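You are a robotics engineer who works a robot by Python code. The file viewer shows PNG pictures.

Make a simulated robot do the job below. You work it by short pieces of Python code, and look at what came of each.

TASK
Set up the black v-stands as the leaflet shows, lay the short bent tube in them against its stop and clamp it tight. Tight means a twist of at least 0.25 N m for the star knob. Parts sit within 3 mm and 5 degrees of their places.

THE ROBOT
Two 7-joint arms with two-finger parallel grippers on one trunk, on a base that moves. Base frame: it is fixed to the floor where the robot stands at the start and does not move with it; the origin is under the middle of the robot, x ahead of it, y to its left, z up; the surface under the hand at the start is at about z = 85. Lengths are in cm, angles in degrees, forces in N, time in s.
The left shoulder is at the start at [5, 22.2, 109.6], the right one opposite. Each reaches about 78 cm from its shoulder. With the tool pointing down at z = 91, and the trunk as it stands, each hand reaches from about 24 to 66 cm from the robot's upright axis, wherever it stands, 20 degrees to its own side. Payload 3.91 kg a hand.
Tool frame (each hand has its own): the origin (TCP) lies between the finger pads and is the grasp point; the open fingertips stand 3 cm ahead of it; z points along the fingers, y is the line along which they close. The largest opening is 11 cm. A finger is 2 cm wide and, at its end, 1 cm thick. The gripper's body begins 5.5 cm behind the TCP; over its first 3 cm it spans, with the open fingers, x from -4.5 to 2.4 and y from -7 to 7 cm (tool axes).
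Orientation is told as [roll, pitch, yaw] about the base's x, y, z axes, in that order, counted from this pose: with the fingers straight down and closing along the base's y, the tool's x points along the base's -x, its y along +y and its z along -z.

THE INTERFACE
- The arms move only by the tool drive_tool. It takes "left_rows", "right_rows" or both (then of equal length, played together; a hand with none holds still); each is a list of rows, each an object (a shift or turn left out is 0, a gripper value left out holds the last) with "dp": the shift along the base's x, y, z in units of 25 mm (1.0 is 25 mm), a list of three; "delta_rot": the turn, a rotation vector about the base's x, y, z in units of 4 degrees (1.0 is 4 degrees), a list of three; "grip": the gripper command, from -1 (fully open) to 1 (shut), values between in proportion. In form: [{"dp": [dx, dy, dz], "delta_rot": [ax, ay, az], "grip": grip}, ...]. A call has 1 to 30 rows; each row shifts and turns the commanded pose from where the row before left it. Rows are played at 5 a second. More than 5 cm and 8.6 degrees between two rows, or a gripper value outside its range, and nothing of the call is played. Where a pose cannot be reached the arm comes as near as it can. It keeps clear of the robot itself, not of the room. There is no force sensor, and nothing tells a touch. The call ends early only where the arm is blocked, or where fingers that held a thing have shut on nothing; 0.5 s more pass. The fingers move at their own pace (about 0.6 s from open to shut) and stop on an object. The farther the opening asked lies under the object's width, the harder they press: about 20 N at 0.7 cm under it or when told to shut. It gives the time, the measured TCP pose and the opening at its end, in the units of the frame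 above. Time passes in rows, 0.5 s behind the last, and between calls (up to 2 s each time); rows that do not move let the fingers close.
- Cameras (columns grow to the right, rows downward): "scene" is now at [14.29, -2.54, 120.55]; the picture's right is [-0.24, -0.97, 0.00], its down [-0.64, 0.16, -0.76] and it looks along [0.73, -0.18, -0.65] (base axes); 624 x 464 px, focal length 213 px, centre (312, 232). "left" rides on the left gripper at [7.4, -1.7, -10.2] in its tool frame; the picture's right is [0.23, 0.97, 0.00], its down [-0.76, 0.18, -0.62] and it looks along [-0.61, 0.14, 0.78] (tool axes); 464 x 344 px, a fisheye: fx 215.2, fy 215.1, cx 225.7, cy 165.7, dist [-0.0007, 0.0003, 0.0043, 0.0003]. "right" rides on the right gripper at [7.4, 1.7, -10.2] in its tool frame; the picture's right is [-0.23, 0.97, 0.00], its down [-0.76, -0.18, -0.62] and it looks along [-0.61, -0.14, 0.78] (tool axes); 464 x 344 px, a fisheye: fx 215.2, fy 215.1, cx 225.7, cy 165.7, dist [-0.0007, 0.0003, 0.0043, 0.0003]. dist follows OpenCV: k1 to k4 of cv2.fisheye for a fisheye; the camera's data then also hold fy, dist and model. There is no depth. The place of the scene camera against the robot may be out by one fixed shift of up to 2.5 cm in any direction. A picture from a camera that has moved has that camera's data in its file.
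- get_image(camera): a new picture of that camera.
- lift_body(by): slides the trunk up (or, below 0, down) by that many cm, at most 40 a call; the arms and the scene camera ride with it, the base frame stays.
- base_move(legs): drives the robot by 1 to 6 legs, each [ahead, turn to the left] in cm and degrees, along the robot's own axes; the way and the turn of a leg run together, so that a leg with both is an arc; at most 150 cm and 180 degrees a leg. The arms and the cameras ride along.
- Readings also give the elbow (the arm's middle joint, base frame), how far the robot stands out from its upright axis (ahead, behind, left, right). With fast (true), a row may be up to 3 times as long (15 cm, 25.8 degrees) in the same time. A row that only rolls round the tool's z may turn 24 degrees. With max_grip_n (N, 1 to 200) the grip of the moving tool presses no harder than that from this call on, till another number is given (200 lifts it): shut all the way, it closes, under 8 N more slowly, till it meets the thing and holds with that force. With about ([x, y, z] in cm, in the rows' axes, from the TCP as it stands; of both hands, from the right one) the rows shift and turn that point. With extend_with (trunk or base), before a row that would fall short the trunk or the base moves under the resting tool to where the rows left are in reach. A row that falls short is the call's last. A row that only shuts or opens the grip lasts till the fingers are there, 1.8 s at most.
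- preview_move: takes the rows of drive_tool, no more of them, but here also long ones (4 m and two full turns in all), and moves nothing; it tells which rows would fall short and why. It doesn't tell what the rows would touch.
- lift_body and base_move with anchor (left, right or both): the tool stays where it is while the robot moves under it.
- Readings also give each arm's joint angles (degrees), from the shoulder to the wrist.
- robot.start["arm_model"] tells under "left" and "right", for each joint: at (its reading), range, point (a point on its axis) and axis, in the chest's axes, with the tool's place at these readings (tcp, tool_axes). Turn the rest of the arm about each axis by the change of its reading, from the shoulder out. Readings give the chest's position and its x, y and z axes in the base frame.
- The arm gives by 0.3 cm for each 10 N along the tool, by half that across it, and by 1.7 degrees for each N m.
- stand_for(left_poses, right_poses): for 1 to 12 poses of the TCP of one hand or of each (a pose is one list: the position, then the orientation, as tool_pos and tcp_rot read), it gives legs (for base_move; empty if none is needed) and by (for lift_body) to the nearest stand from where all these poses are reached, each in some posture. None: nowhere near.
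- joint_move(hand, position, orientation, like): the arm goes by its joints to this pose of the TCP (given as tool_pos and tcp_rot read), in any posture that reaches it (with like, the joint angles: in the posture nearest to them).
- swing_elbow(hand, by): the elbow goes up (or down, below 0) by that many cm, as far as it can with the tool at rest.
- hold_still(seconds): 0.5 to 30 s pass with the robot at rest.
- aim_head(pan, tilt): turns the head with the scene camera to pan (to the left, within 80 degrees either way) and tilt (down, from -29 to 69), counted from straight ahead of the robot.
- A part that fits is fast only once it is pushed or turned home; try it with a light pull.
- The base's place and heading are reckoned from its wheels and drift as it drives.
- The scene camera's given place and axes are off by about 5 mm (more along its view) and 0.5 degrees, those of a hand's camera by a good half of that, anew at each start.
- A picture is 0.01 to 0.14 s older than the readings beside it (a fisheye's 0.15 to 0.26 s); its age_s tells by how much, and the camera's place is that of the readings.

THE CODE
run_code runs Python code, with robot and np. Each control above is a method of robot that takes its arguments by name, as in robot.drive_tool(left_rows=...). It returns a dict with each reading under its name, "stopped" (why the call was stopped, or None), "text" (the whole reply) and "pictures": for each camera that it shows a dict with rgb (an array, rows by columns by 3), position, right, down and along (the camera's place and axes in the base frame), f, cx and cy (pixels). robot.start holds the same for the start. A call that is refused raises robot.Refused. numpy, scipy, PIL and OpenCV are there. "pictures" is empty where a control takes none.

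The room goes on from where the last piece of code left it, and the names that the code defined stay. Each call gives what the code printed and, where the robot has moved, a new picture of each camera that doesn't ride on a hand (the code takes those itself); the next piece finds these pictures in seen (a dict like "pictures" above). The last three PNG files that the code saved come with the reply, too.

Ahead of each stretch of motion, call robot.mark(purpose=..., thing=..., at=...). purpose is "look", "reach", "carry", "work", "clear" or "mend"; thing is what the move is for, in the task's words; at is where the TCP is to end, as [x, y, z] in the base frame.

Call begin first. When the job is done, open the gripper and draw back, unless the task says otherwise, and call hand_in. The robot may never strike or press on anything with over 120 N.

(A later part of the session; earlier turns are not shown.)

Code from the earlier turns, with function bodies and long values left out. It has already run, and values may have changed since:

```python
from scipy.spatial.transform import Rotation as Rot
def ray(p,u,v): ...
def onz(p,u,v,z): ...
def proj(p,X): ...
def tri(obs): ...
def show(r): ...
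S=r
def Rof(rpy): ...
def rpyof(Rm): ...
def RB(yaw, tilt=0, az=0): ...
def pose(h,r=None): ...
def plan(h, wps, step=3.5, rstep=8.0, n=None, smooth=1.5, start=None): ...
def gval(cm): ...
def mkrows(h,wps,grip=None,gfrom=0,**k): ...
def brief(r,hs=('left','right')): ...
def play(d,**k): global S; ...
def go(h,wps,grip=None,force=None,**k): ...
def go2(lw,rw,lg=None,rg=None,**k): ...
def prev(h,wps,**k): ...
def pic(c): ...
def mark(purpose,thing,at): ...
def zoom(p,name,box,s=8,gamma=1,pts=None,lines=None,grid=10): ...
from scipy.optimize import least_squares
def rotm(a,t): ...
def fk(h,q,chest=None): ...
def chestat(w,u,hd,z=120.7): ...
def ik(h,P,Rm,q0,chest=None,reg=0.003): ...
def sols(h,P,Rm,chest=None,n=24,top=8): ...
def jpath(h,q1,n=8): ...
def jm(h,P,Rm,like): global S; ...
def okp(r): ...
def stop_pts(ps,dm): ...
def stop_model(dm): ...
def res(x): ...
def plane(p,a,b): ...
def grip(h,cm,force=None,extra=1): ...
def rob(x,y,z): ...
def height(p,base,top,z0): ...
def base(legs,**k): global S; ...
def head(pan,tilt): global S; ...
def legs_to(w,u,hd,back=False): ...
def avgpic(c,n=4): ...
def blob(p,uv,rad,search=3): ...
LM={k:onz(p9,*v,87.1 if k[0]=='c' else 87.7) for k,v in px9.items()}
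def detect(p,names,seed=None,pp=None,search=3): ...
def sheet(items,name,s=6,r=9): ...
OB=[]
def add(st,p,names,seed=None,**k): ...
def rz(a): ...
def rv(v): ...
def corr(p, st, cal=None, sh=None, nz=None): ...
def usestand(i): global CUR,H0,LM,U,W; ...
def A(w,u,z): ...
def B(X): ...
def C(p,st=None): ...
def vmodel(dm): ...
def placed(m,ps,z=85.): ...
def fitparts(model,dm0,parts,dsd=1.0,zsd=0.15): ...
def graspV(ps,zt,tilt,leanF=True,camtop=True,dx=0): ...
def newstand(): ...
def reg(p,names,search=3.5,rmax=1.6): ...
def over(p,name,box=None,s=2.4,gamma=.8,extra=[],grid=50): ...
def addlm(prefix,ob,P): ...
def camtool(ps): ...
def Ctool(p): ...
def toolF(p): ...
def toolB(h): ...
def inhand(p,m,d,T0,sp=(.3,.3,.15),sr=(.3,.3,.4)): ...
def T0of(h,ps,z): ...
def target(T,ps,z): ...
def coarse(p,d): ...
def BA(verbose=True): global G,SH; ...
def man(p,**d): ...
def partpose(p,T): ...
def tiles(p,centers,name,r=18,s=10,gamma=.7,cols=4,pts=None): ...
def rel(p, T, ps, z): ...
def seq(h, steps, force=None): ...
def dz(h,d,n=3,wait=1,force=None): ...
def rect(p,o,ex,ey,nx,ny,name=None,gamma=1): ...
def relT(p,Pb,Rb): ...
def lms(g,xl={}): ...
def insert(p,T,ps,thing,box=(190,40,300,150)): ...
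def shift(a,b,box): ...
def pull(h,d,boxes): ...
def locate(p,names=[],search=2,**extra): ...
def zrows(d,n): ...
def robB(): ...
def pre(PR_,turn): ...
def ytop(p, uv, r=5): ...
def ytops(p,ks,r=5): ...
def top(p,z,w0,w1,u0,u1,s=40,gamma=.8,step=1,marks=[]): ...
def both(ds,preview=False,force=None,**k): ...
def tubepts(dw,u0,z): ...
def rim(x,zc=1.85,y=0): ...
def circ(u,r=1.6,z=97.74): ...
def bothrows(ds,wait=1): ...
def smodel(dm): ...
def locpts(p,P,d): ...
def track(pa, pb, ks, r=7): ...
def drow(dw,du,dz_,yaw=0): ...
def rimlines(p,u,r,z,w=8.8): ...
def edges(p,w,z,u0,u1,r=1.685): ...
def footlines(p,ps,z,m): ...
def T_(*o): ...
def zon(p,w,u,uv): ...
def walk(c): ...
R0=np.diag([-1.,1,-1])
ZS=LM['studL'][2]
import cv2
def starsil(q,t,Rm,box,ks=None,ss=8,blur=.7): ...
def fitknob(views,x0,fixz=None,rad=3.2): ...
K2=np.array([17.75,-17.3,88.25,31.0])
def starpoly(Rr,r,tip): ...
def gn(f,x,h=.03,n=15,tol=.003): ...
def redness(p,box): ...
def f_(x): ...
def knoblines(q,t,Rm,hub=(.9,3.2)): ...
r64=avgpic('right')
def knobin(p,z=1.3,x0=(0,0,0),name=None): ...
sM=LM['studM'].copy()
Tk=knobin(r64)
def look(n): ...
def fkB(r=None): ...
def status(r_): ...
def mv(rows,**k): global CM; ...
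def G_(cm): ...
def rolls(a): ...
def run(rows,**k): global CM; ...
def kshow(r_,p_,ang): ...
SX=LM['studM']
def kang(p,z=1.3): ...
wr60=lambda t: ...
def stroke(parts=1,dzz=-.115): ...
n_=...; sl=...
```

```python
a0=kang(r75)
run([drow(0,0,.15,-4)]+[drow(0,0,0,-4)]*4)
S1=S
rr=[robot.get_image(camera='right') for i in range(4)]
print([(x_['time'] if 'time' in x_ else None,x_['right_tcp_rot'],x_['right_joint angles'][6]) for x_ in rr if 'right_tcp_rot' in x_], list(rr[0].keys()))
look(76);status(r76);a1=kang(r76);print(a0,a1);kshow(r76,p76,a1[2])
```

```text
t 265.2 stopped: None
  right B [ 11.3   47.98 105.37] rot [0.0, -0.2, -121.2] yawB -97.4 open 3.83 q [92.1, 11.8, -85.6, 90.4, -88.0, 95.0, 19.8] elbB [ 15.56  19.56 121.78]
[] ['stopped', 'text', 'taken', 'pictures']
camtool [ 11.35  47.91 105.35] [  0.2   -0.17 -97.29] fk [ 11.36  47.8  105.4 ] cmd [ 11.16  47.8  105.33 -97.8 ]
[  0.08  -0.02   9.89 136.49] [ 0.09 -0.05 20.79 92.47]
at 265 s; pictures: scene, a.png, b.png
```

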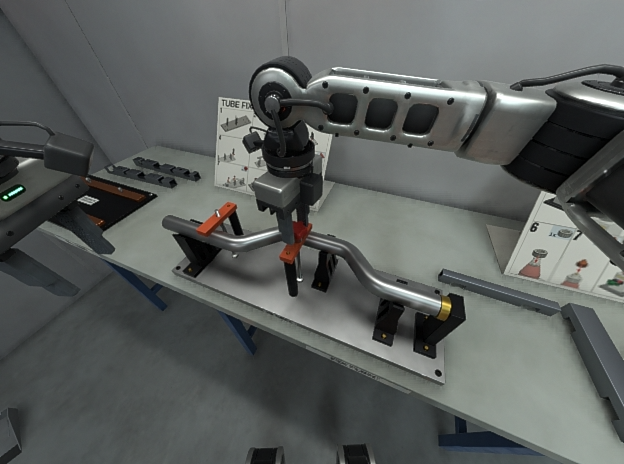

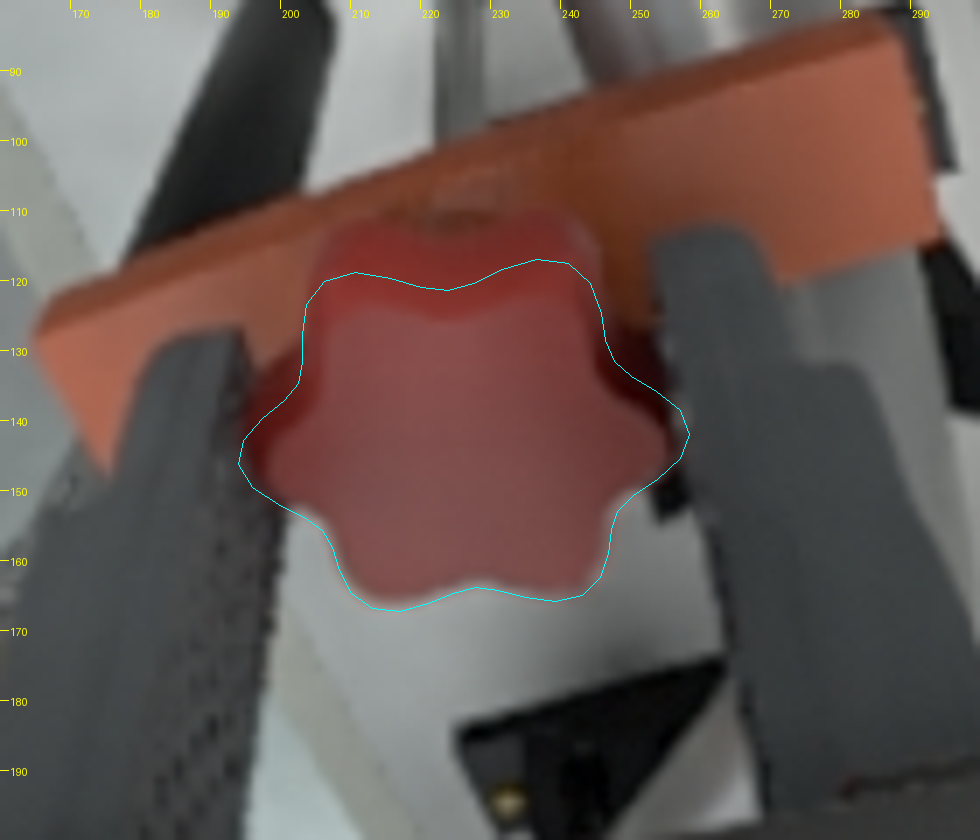

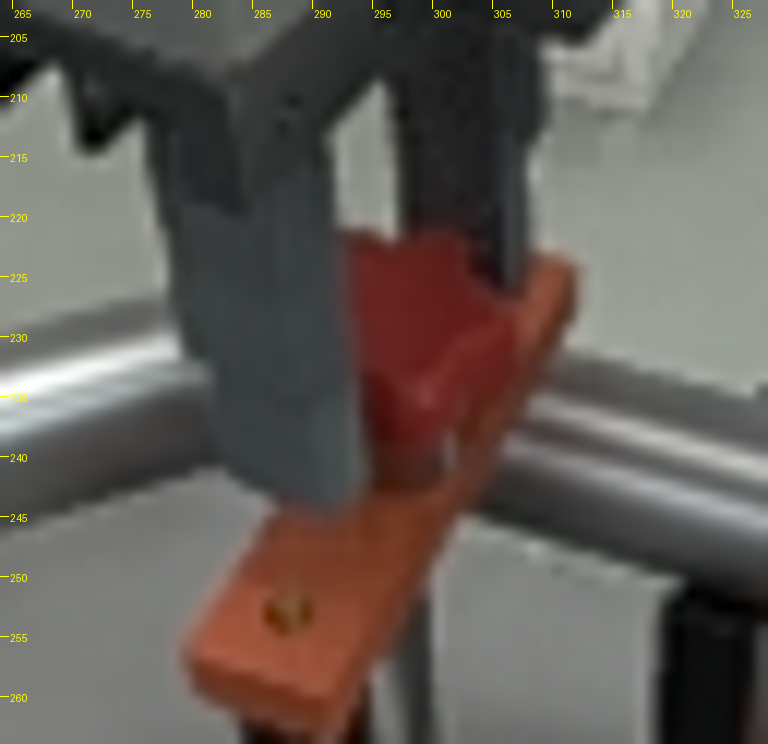

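```python
def kabs(r_):
    a=kang(r_);y=Rot.from_matrix(toolF(r_)[1]@R0).as_euler('xyz',degrees=True)[2];return round((a[2]+y)%60,1),a
print(kabs(r75),kabs(r76))
run([drow(0,0,0,-5)]*6)
look(77);status(r77);print(kabs(r77));kshow(r77,p77,kang(r77)[2])
```

```text
(np.float64(52.0), array([  0.08,  -0.02,   9.89, 136.49])) (np.float64(43.5), array([ 0.09, -0.05, 20.79, 92.47]))
t 266.7 stopped: None
  right B [ 11.36  47.78 105.4 ] rot [-0.1, -0.3, -150.7] yawB -126.9 open 3.82 q [92.4, 11.8, -85.7, 90.1, -87.4, 94.9, 49.1] elbB [ 15.49  19.26 121.95]
camtool [ 11.38  47.88 105.32] [  -0.08   -0.33 -126.96] fk [ 11.38  47.92 105.47] cmd [  11.16   47.8   105.33 -127.8 ]
(np.float64(40.2), array([ 0.14, -0.04, 47.11, 84.85]))
at 267 s; pictures: scene, a.png, b.png
```

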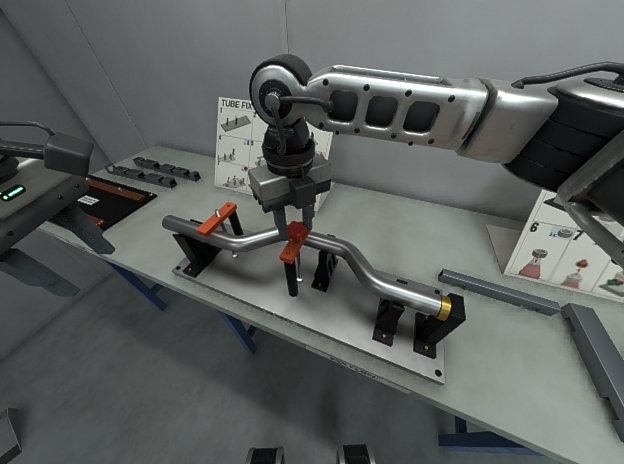

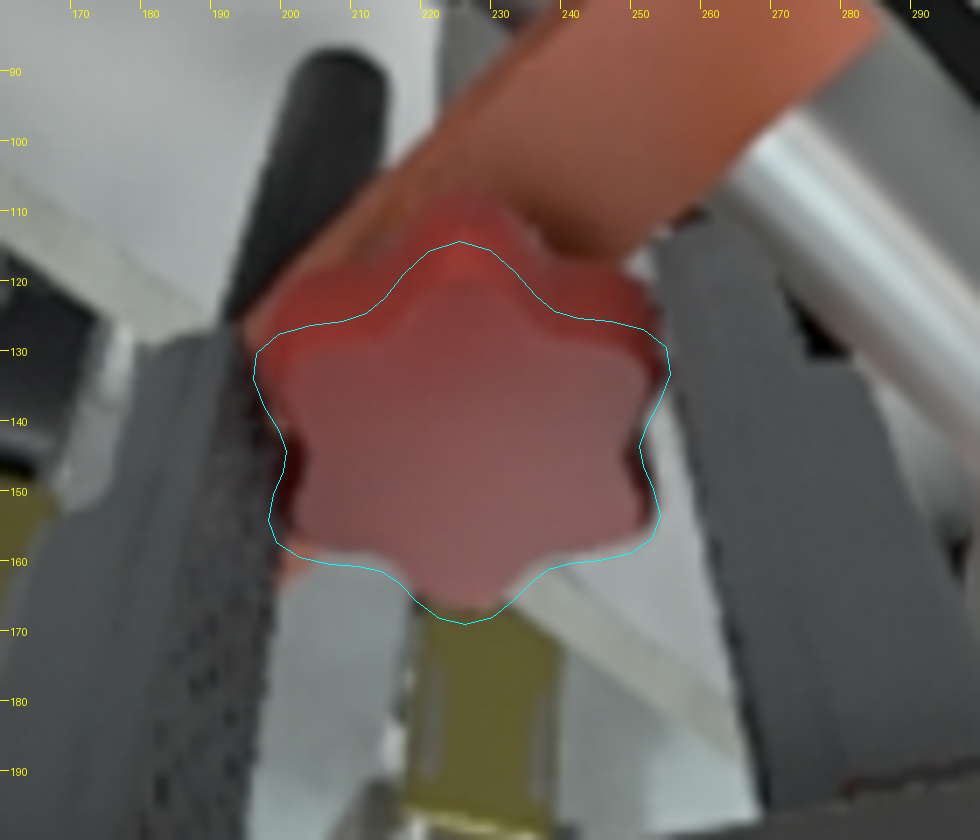

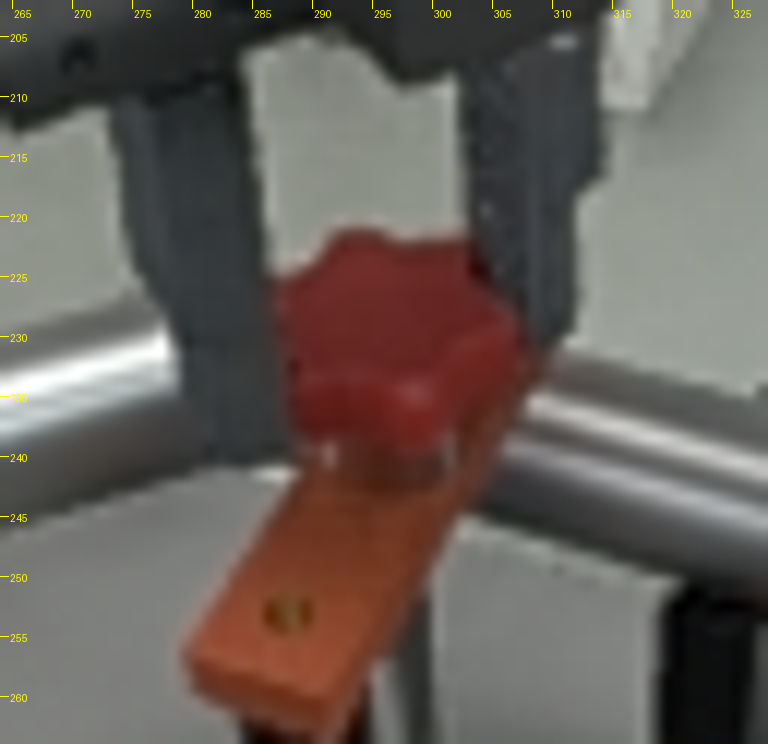

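```python
mark('clear','first star knob',A(sM[0],sM[1],109.5))
run([G_(6)])
look(78);status(r78);print(kabs(r78));kshow(r78,p78,kang(r78)[2])
def relrot(ra,rb):
    # camera motion between two hand pictures from tracked points on the plate, bench and floor
    g=lambda p:np.clip(p['rgb'].mean(2),0,255).astype(np.uint8)
    m=np.zeros(g(ra).shape,np.uint8);m[8:175,45:425]=1;m[95:,130:320]=0
    pa=cv2.goodFeaturesToTrack(g(ra),120,.02,5,mask=m);pb,st,_=cv2.calcOpticalFlowPyrLK(g(ra),g(rb),pa,None,winSize=(11,11),maxLevel=1)
    pa=pa[st==1]+.5;pb=pb[st==1]+.5;q=C(ra);X=[]
    for u_,v_ in pa:
        x=onz(q,u_,v_,90.)
        X.append(x if x[0]>-3 else onz(q,u_,v_,10.))
    X=np.array(X);Pf,Rf=toolF(ra)
    f=lambda x:(proj(q,(X-Pf-x[:3])@rv(x[3:])+Pf)-pb).ravel()
    s=least_squares(lambda x:np.r_[f(x),x[:3]/.3*.15],np.zeros(6),loss='soft_l1',f_scale=.2);print(len(X),'pts; move',s.x[:3],'turn',s.x[3:],'res',np.median(abs(f(s.x))).round(2))
relrot(r77,r78)
```

```text
t 268.1 stopped: None
  right B [ 11.21  47.81 105.38] rot [-0.1, -0.4, -151.7] yawB -127.9 open 6.0 q [92.3, 11.8, -85.8, 90.2, -87.5, 94.8, 50.3] elbB [ 15.49  19.26 121.95]
camtool [ 11.28  47.97 105.42] [  -0.16   -0.27 -128.13] fk [ 11.32  47.9  105.36] cmd [  11.16   47.8   105.33 -127.8 ]
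(np.float64(41.7), array([ 0.18, -0.  , 49.82, 68.8 ]))
40 pts; move [-0.06  0.04 -0.04] turn [-0.17  0.04 -3.22] res 0.28
at 268 s; pictures: scene, a.png, b.png
```

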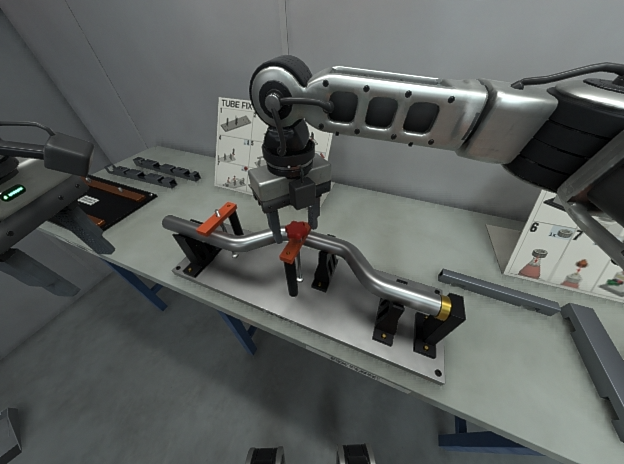

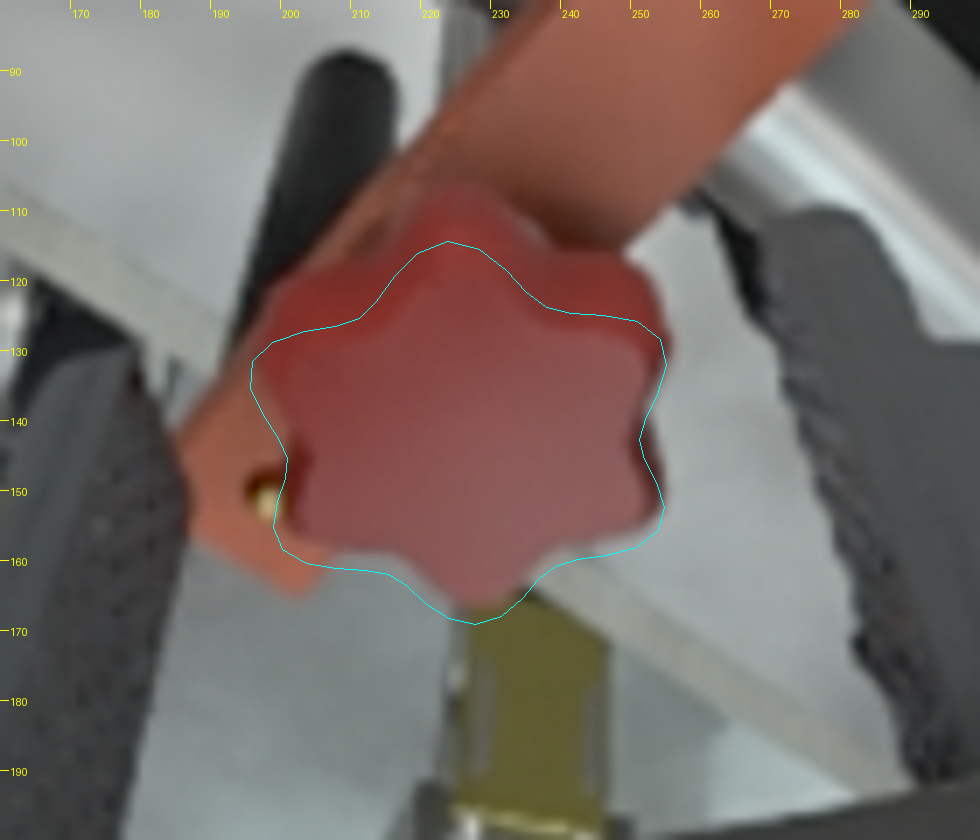

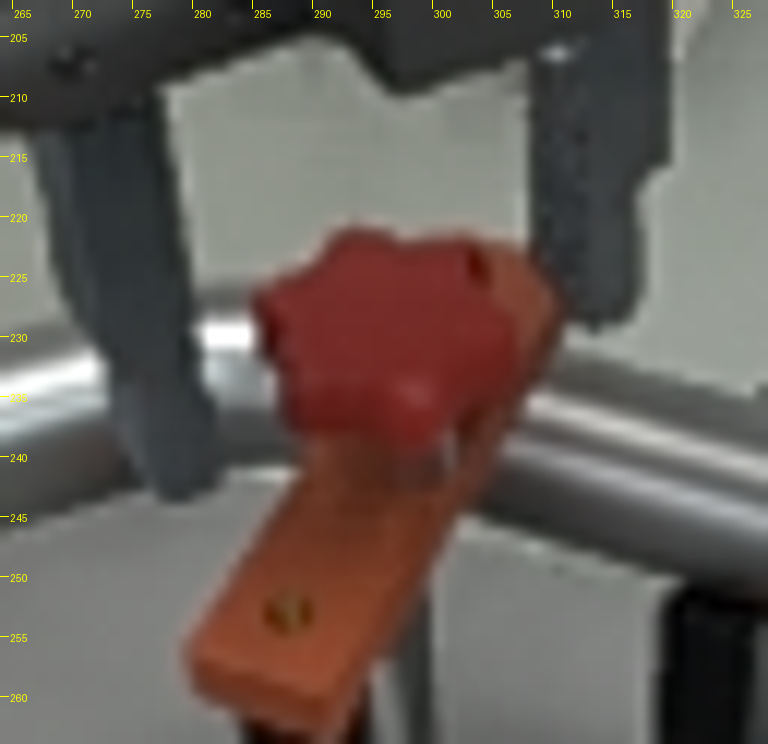

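```python
Pq,Rq=pose('right')
wps=[(Pq+[0,0,4.5],Rq),(A(18,25,109),RB(250)),(A(19,-4,103),RB(275)),(A(17.8,-17.0,94.5),RB(286))]
r=prev('right',wps,step=3.8,smooth=.5)
if okp(r):
    mark('reach','second star knob',A(17.75,-17.2,89.5))
    go('right',wps,step=3.8,smooth=.5)
    look(79)
    k2,c=fitknob([(r79,C(r79))],K2,fixz=88.22);print(k2,c)
    zoom(r79,'a.png',(0,0,464,260),2.8,.8,grid=50,lines=knoblines(C(r79),k2[:3],rz(k2[3]))[:2])
    zoom(p79,'b.png',(150,180,480,390),4,.8,grid=50)
```

```text
21 every row is in reach
t 272.8 stopped: None
  right B [ 17.87 -17.06  94.39] rot [-0.1, 0.2, -97.9] yawB -74.1 open 6.0 q [80.8, 111.0, -98.1, 94.2, -87.5, 73.3, -99.5] elbB [ -9.92 -18.3  121.78]
[ 17.79 -17.22  88.22  31.54] 60.53133770792062
at 273 s; pictures: scene, a.png, b.png
```

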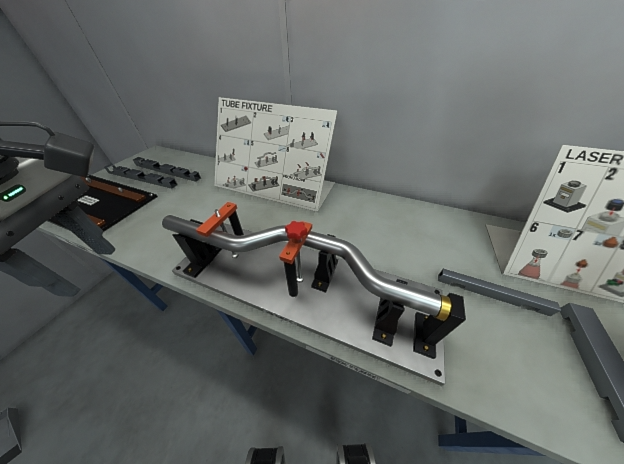

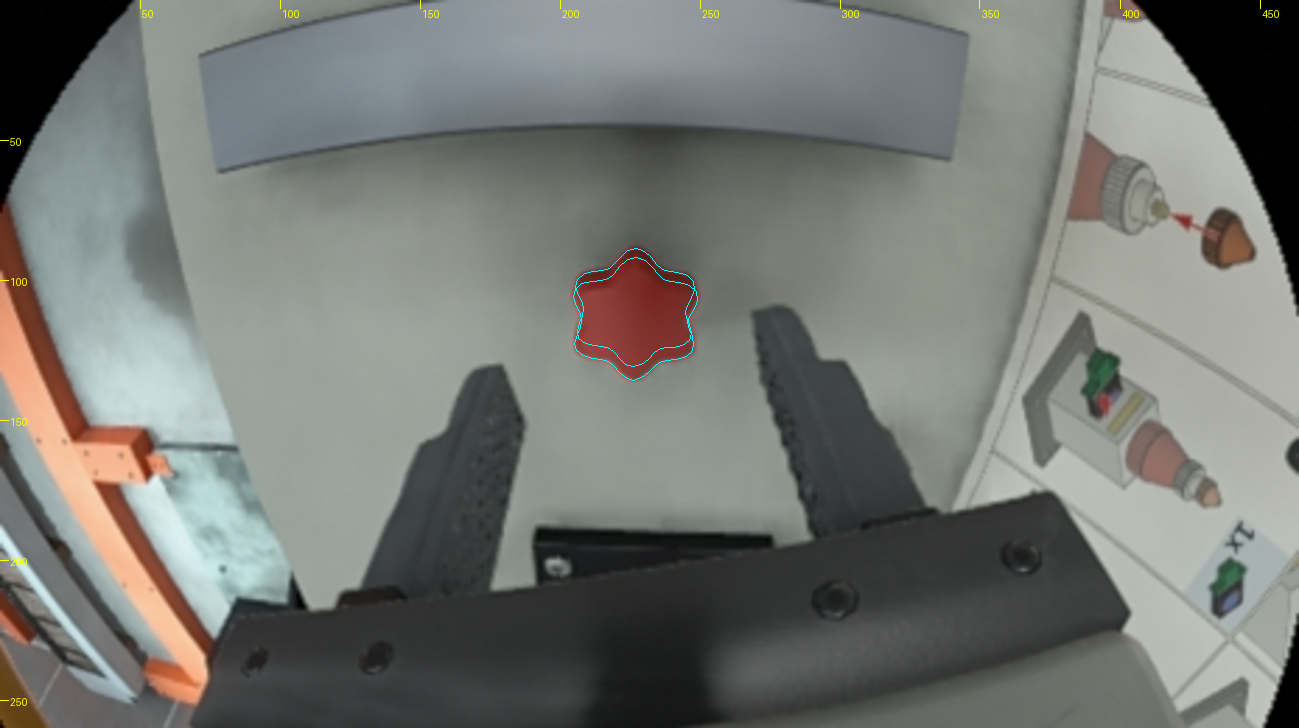

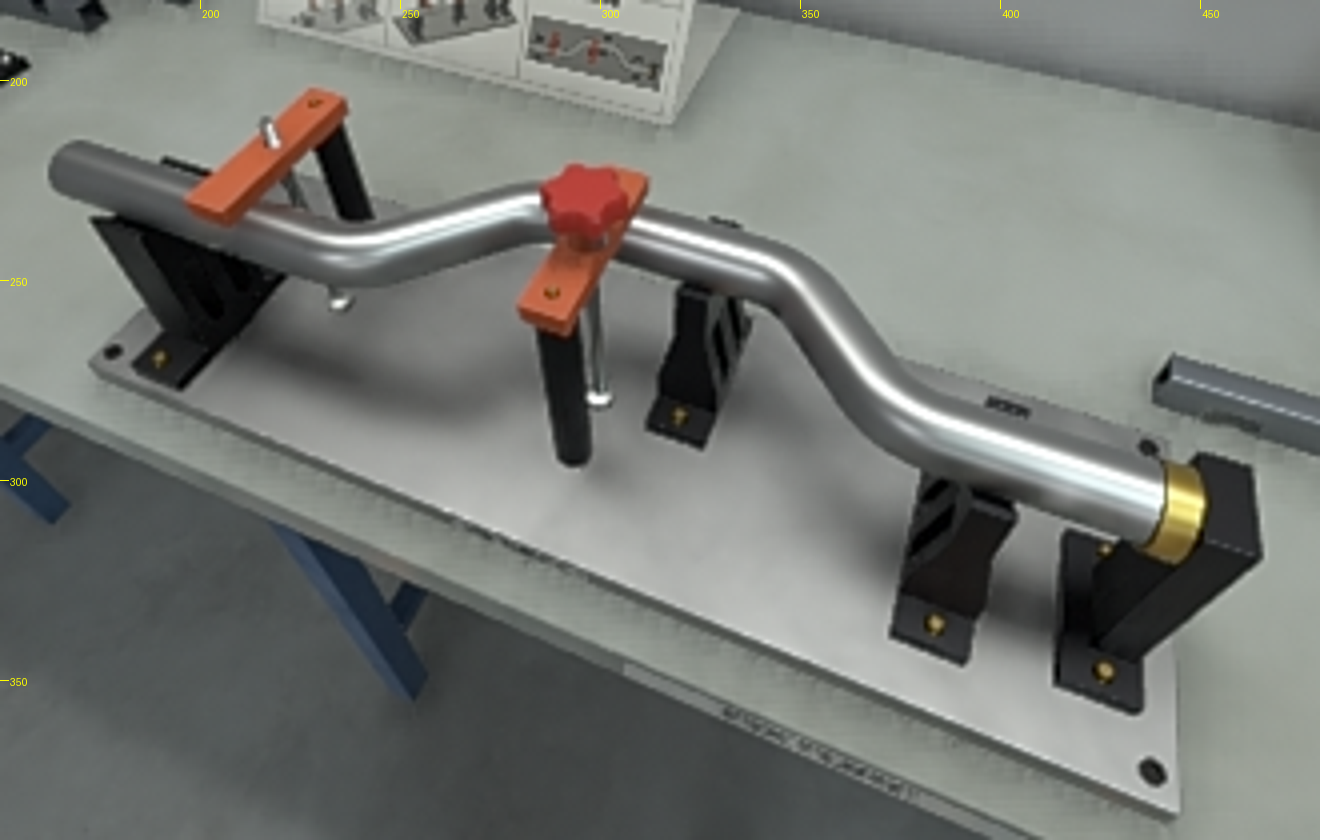

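```python
Tw=(np.array([-.08,-.06,1.3]),np.diag([-1.,1,-1]))
Pg,Rg=rel(r79,Tw,[k2[0],k2[1],286.5],88.22);print(B(Pg),rpyof(Rg))
go('right',[(Pg+[0,0,2.5],Rg),(Pg,Rg)],grip=5,step=1.5,smooth=.4)
r80=avgpic('right');r80['st']=CUR;a=kang(r80);print(a,toolF(r80)[0])
if abs(a[0]+.08)<.15 and abs(a[1]+.06)<.3:
    grip('right',0)
    r81=avgpic('right');r81['st']=CUR;print(kang(r81))
    Tk2=knobin(r81,x0=(0,0,a[2]/20),name='a.png')
```

```text
[ 17.93 -17.31  89.33] [ -0.05  -0.2  -97.2 ]
t 274.3 stopped: None
  right B [ 17.94 -17.25  89.35] rot [-0.2, -0.2, -97.0] yawB -73.2 open 5.02 q [80.2, 107.2, -107.1, 90.8, -87.3, 63.5, -100.6] elbB [ -7.88 -17.67 121.14]
[ 0.04 -0.03 44.79 42.46] [ 17.81 -17.16  89.39]
t 275.0 stopped: None
  right B [ 17.95 -17.24  89.33] rot [-0.2, -0.2, -97.0] yawB -73.2 open 3.8 q [80.2, 107.2, -107.2, 90.8, -87.4, 63.5, -100.6] elbB [ -7.88 -17.67 121.14]
[-0.01 -0.09 44.75 46.8 ]
knob in tool [-0.02 -0.07] ang 44.8 cost 44
at 275 s; pictures: scene, a.png
```

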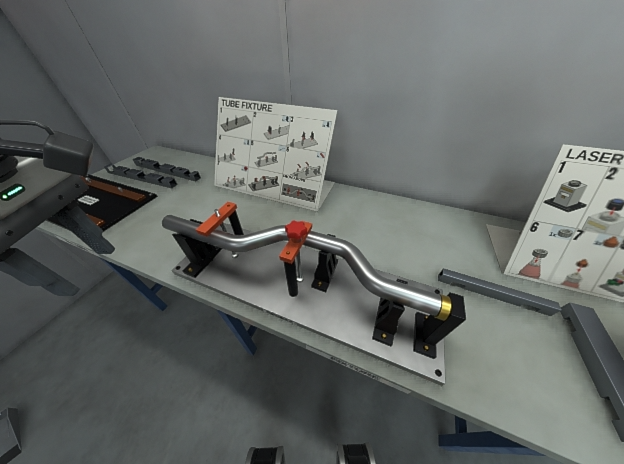

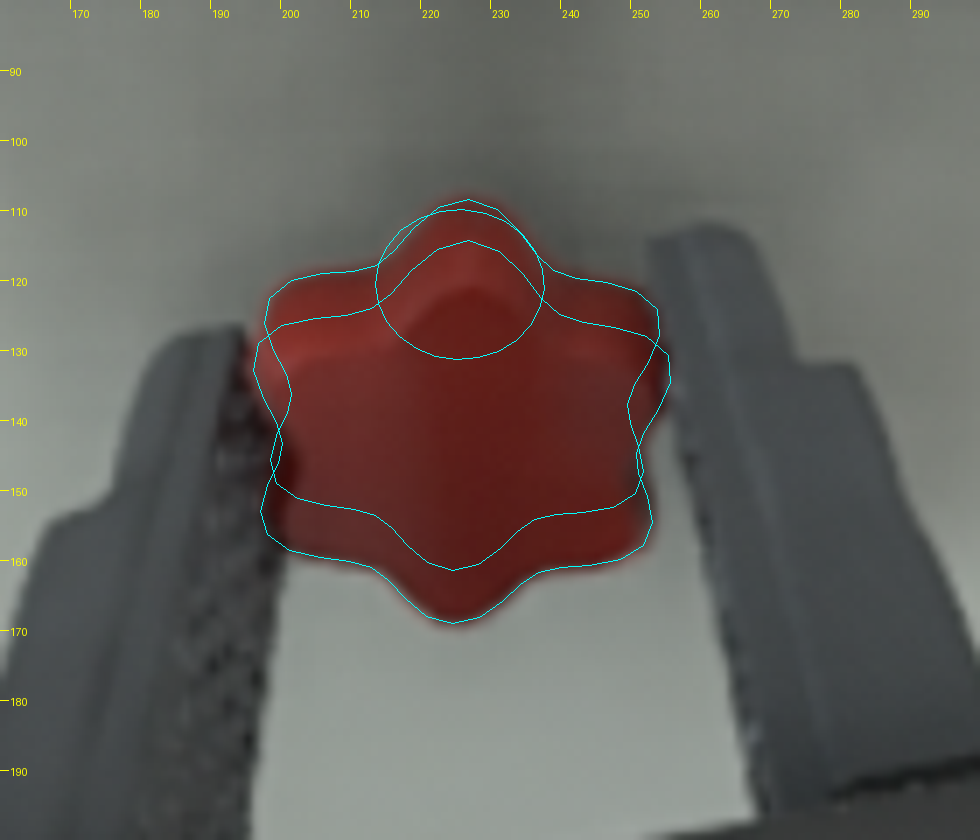

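```python
sL=LM['studL'].copy();SX=sL
Pq,Rq=pose('right')
fin=pre((A(sL[0],sL[1],110.3),RB(76)),24);print(B(fin[0]))
wps=[(Pq+[0,0,5],Rq),(A(19,-5,103),RB(315)),(A(22,20,109),RB(0)),fin]
r=prev('right',wps,step=3.6,smooth=.5)
if okp(r):
    mark('carry','second star knob',A(sL[0],sL[1],105.6))
    go('right',wps,step=3.6,smooth=.5)
    if not S['stopped']:
        base([[0,24]]);newstand()
        r82=avgpic('right');r82['st']=CUR
        p82=avgpic('scene');p82['st']=CUR
        over(r82,'a.png',(0,0,464,230),3)
        over(p82,'b.png',(200,130,624,440),3)
        zoom(r82,'c.png',(160,30,300,135),8,.9,grid=5)
```

```text
[ 23.14  47.74 110.3 ]
23 every row is in reach
t 280.2 stopped: None
  right B [ 23.12  47.71 110.33] rot [0.3, -0.3, 28.2] yawB 52.0 open 3.8 q [95.6, 9.6, -81.3, 62.9, -89.3, 100.8, -154.5] elbB [ 15.11  20.38 123.76]
base [-26.8   29.33   0.  ] 48.2 [57.5, 29.3, 56.3, 32.0]
t 282.1 stopped: None
  left B [-25.92  70.31 111.08] rot [-0.7, 0.0, 110.2] yawB 134.0 open 4.96 q [104.3, 73.1, -83.3, 131.9, -73.6, 101.9, -33.3] elbB [-53.65  74.44 123.29]
  right B [ 11.26  66.44 110.46] rot [0.1, -0.3, 52.5] yawB 76.3 open 3.8 q [95.7, 9.7, -81.2, 63.1, -89.3, 100.8, -154.3] elbB [ 15.24  38.54 124.18]
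at 282 s; pictures: scene, a.png, b.png, c.png
```

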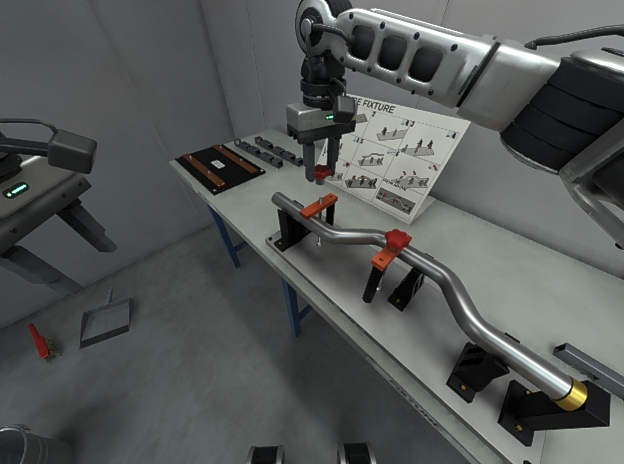

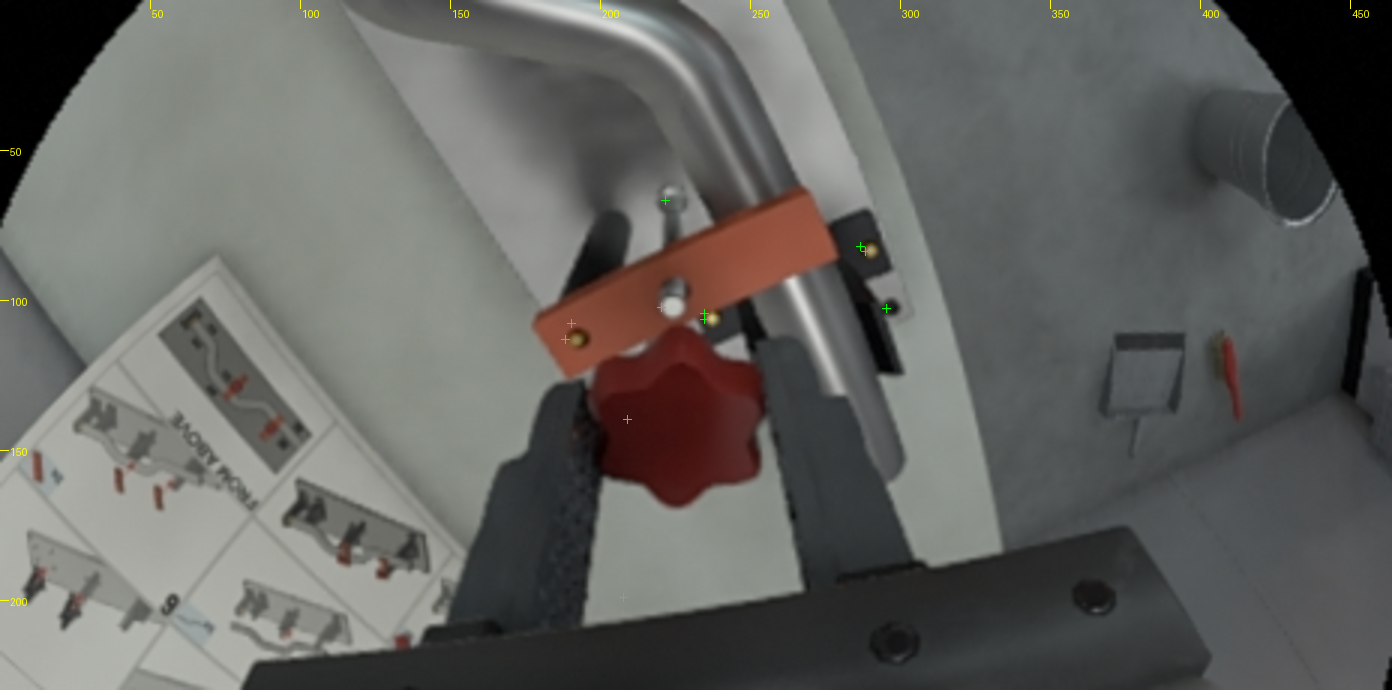

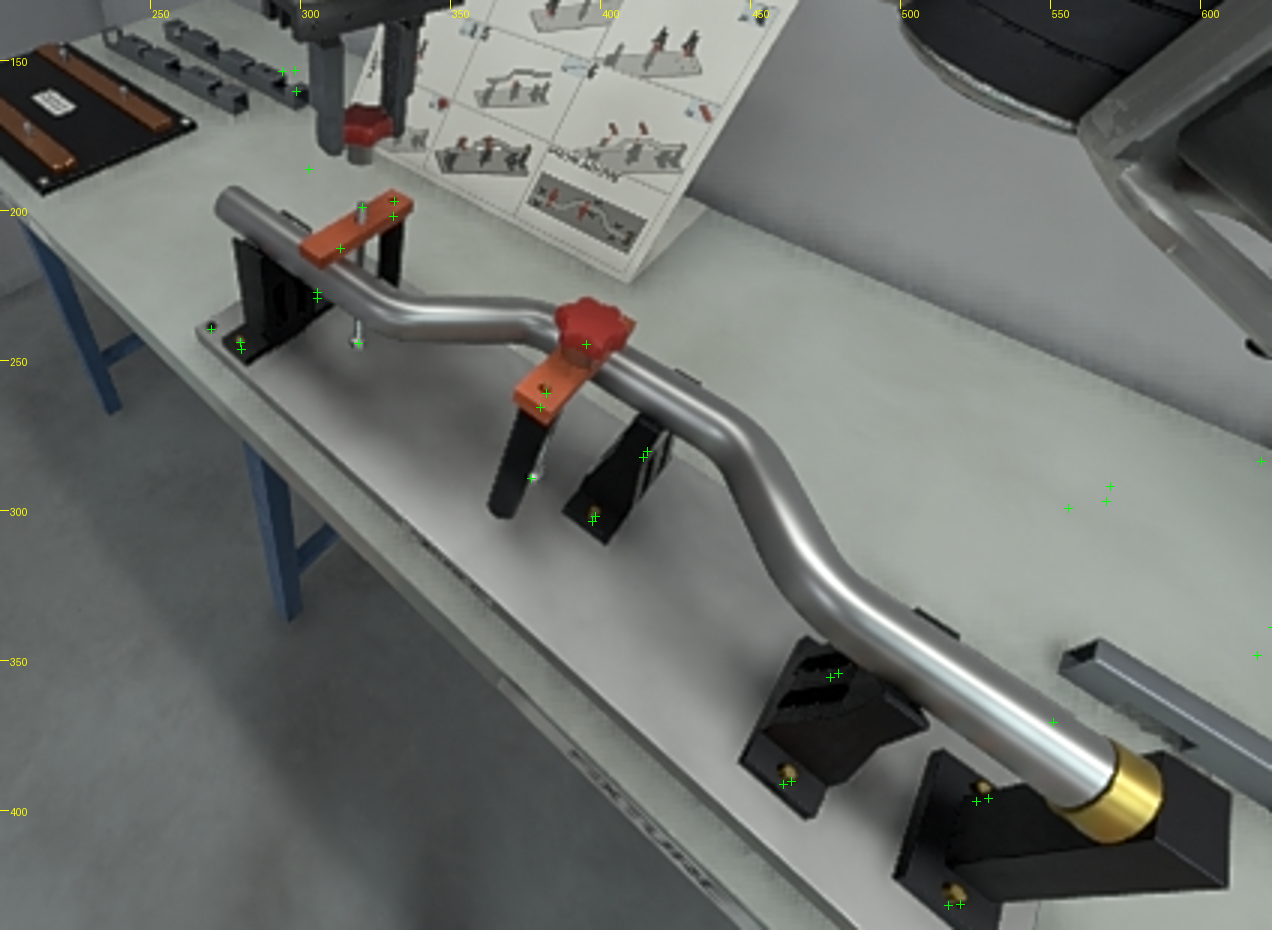

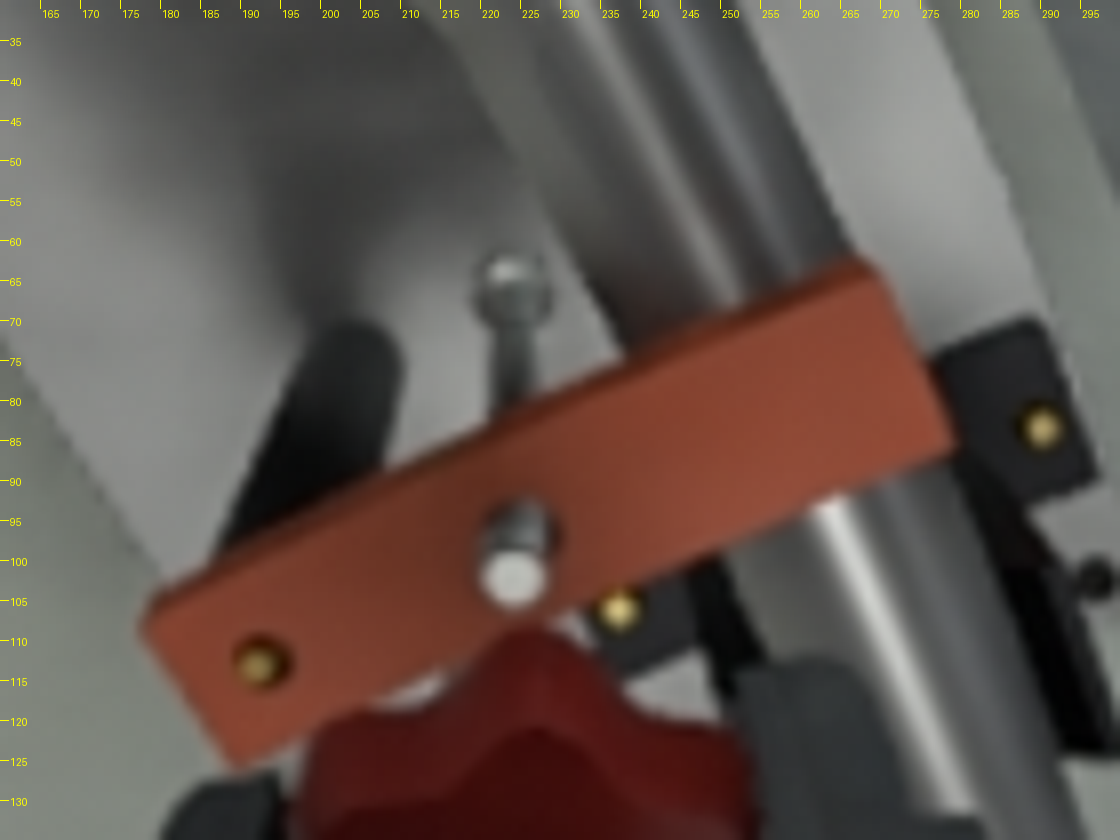

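```python
dd=dict(studL=(224.3,102.2),pinL=(192.2,113.2),Lbt=(237.3,106.3),Lft=(290.3,83.5),cFL=(297.1,102.3),nutL=(224.0,66.9))
coarse(r82,dd);man(r82,**dd)
reg(p82,['cFL'],search=2);man(p82,**ytops(p82,['Mft','Rft','Sft','Lft']))
BA(False);PREF=p82
for p_,dd in [(o[1],o[2]) for o in OB[-2:]]: print({k:(v-proj(C(p_),LM[k])).round(1).tolist() for k,v in dd.items()})
a=kang(r82,1.2);print(a,kang(r81,1.2))
Tk2=(np.array([a[0],a[1],1.2]),R0@rz(a[2]))
Pf,Rf=toolF(r82);hb=Pf+Rf@(Tk2[0]+[0,0,3.15]);print('tool',Pf,Rot.from_matrix(Rf@R0).as_euler('xyz',degrees=True),'hub',hb,'stud',LM['studL'],toolB('right')[0])
zoom(p82,'b.png',(295,155,350,220),14,.8,grid=5,lines=knoblines(C(p82),Pf+Rf@Tk2[0],Rf@Tk2[1],hub=(.88,3.15)),pts=[proj(C(p82),LM['studL']+[0,0,z]) for z in (0,1,2,3,hb[2]-ZS)])
```

```text
{'Mft': [0.5, -1.5], 'Rft': [0.5, -2.8], 'Sft': [0.3, -3.2], 'Lft': [1.1, -1.5]}
stand [ 41.68 -17.82 -23.45] rms [0.83, 0.16, 0.37, 0.44, 0.32, 0.41, 0.43, 0.57] nz [-0.13  0.16 -0.09 -0.08 -0.07 -0.01]
{'studL': [0.2, -0.0], 'pinL': [0.2, -0.0], 'Lbt': [0.1, -0.1], 'Lft': [0.0, 0.1], 'cFL': [-0.1, -0.2], 'nutL': [-0.1, 0.3]}
{'cFL': [0.2, -0.1], 'Mft': [-0.2, 0.3], 'Rft': [-0.0, -0.1], 'Sft': [0.1, -0.0], 'Lft': [-0.0, -0.2]}
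[  0.07  -0.05  44.59 176.76] [ 0.03 -0.09 44.7  64.44]
tool [ 11.24  66.39 110.28] [ 0.29 -0.29 75.86] hub [ 11.26  66.33 105.93] stud [ 11.4   66.33 102.11] [ 11.47  66.24 110.46]
at 282 s; pictures: b.png
```

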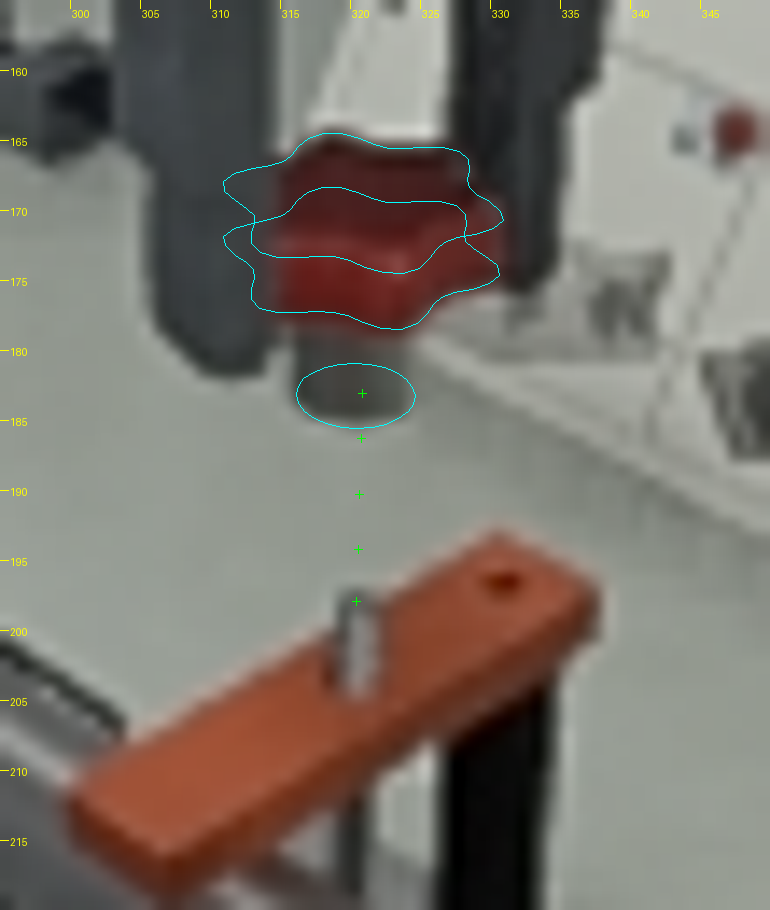

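```python
CM=np.array([*Pf,75.9]);r_=drow(.16/4,-.05/4,-3.45/4,10/4);r_['delta_rot'][0]=-.15/16;r_['delta_rot'][1]=.25/16
run([r_]*4)
look(83)
locate(r83,[],**ytops(r83,['Lft']))
Pf,Rf=toolF(r83);hb=Pf+Rf@(Tk2[0]+[0,0,3.15]);print('tool',Pf,Rot.from_matrix(Rf@R0).as_euler('xyz',degrees=True),'hub',hb,'stud',LM['studL'])
over(r83,'a.png',(150,40,330,190),6)
zoom(p83,'b.png',(295,165,350,220),16,.8,grid=5,lines=knoblines(C(p83),Pf+Rf@Tk2[0],Rf@Tk2[1],hub=(.88,3.15))[2:],pts=[proj(C(p83),LM['studL']+[0,0,z]) for z in (-1.6,hb[2]-ZS)])
```

```text
t 283.3 stopped: None
  right B [ 11.49  66.2  107.06] rot [0.1, -0.2, 62.6] yawB 86.0 open 3.8 q [92.4, 10.7, -82.8, 65.0, -91.0, 97.8, -164.0] elbB [ 15.31  38.35 122.35]
{'Lft': [-0.6, -0.6]}
nz [ 0.04  0.04  0.   -0.05  0.04  0.03] {'Lft': [-0.1, -0.1]}
tool [ 11.37  66.34 107.02] [ 0.26 -0.24 85.98] hub [ 11.4   66.28 102.67] stud [ 11.4   66.33 102.11]
at 283 s; pictures: scene, a.png, b.png
```

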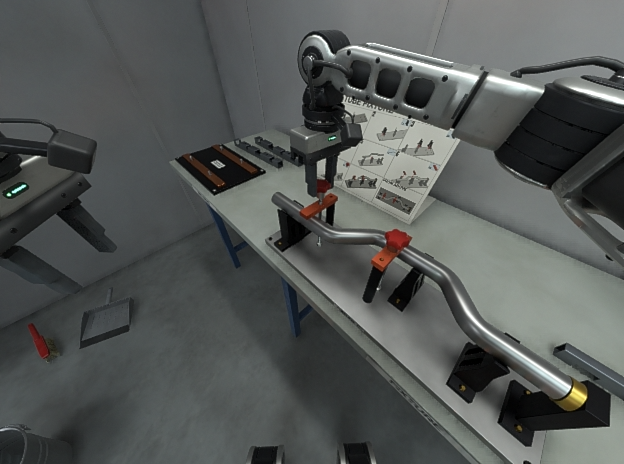

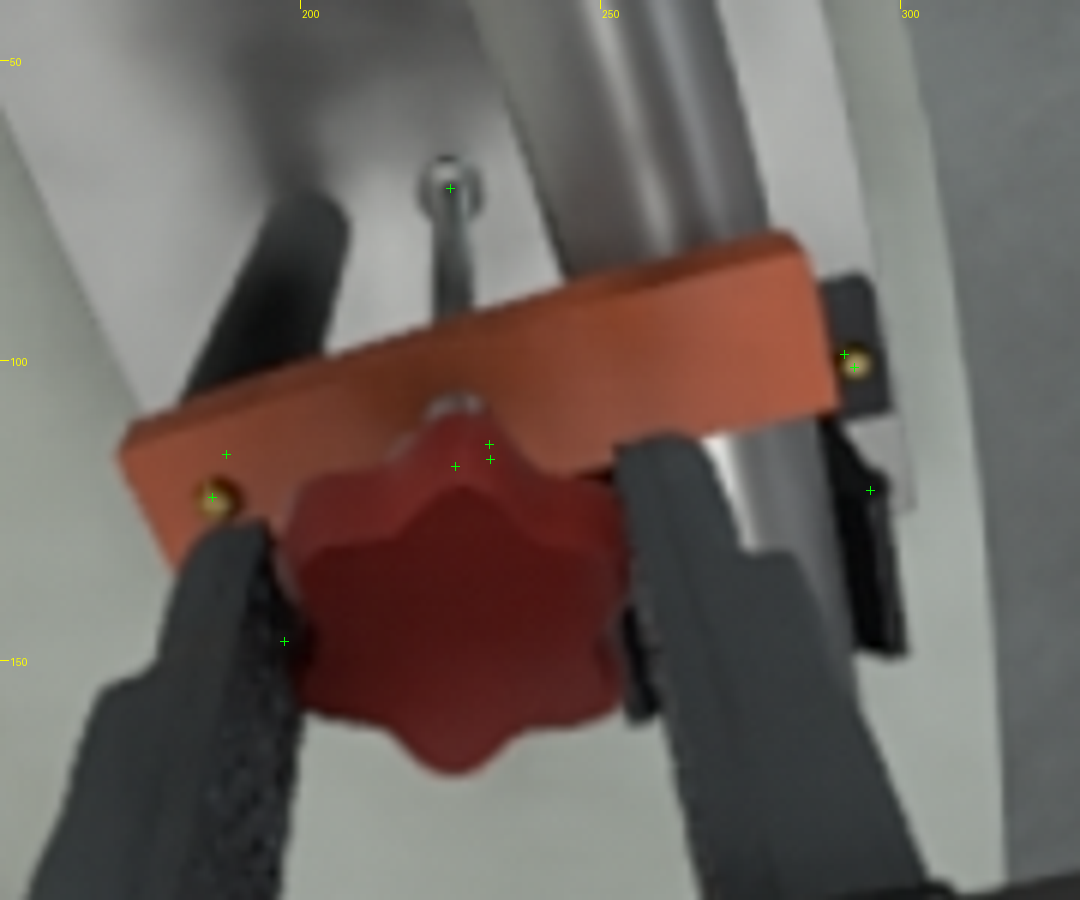

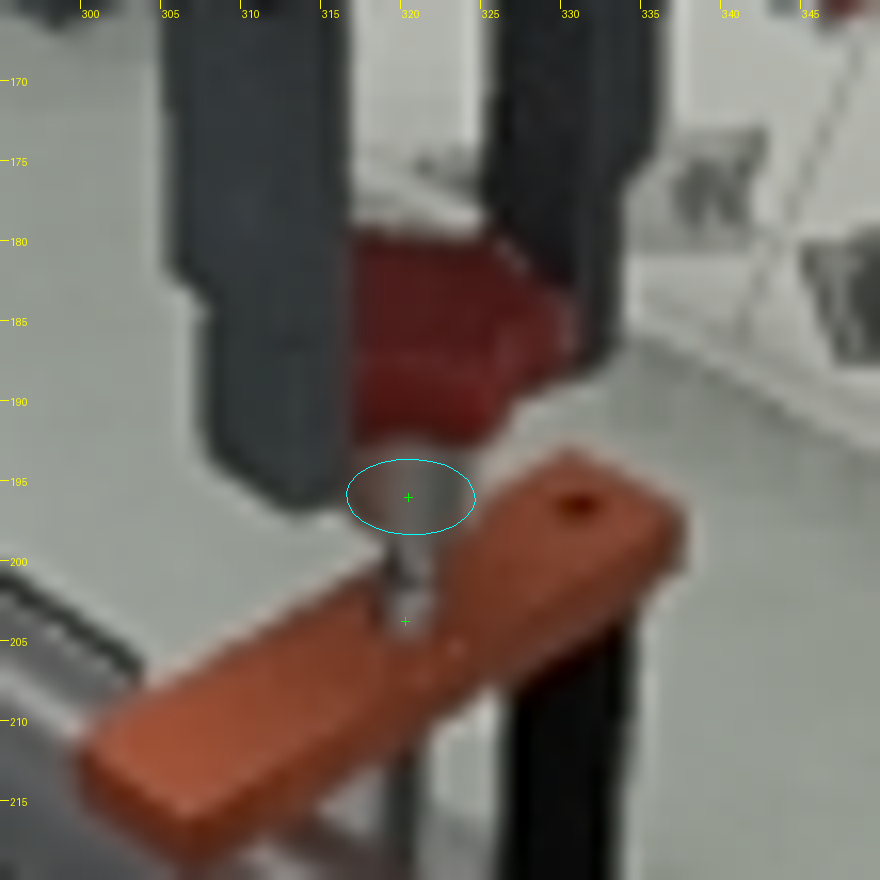

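```python
CM=np.array([11.39,66.34,106.97,86.])
mark('work','second star knob',A(sL[0],sL[1],105.1))
run([drow(0,0,-.35),drow(0,0,-.3),drow(0,0,-.35),drow(0,0,-.35),drow(0,0,-.28)])
look(84);status(r84);print(kang(r84,1.2));kshow(r84,p84,44.7)
print('83->84',shift(p83,p84,(290,130,350,165)),shift(p83,p84,(365,225,430,310)),'82->83 per 3.45 cm: about 20 px')
print(proj(C(p84),np.array([8,60,113.]))-proj(C(p84),np.array([8,60,114.])))
print(robot.preview_move(right_rows=rolls(-330))['text'])
```

```text
t 284.4 stopped: None
  right B [ 11.46  66.1  105.55] rot [0.1, -0.2, 62.6] yawB 86.0 open 3.8 q [91.0, 10.9, -83.4, 65.6, -91.7, 96.5, -163.8] elbB [ 15.87  37.72 121.14]
camtool [ 11.4   66.24 105.58] [ 0.15 -0.1  86.1 ] fk [ 11.42  66.21 105.63] cmd [ 11.39  66.34 105.34  86.  ]
[ 0.07 -0.02 46.1  52.73]
83->84 [-1.1  8.1] [-0.14 -0.08] 82->83 per 3.45 cm: about 20 px
[-0.46  5.8 ]
every row is in reach
at 284 s; pictures: scene, a.png, b.png
```

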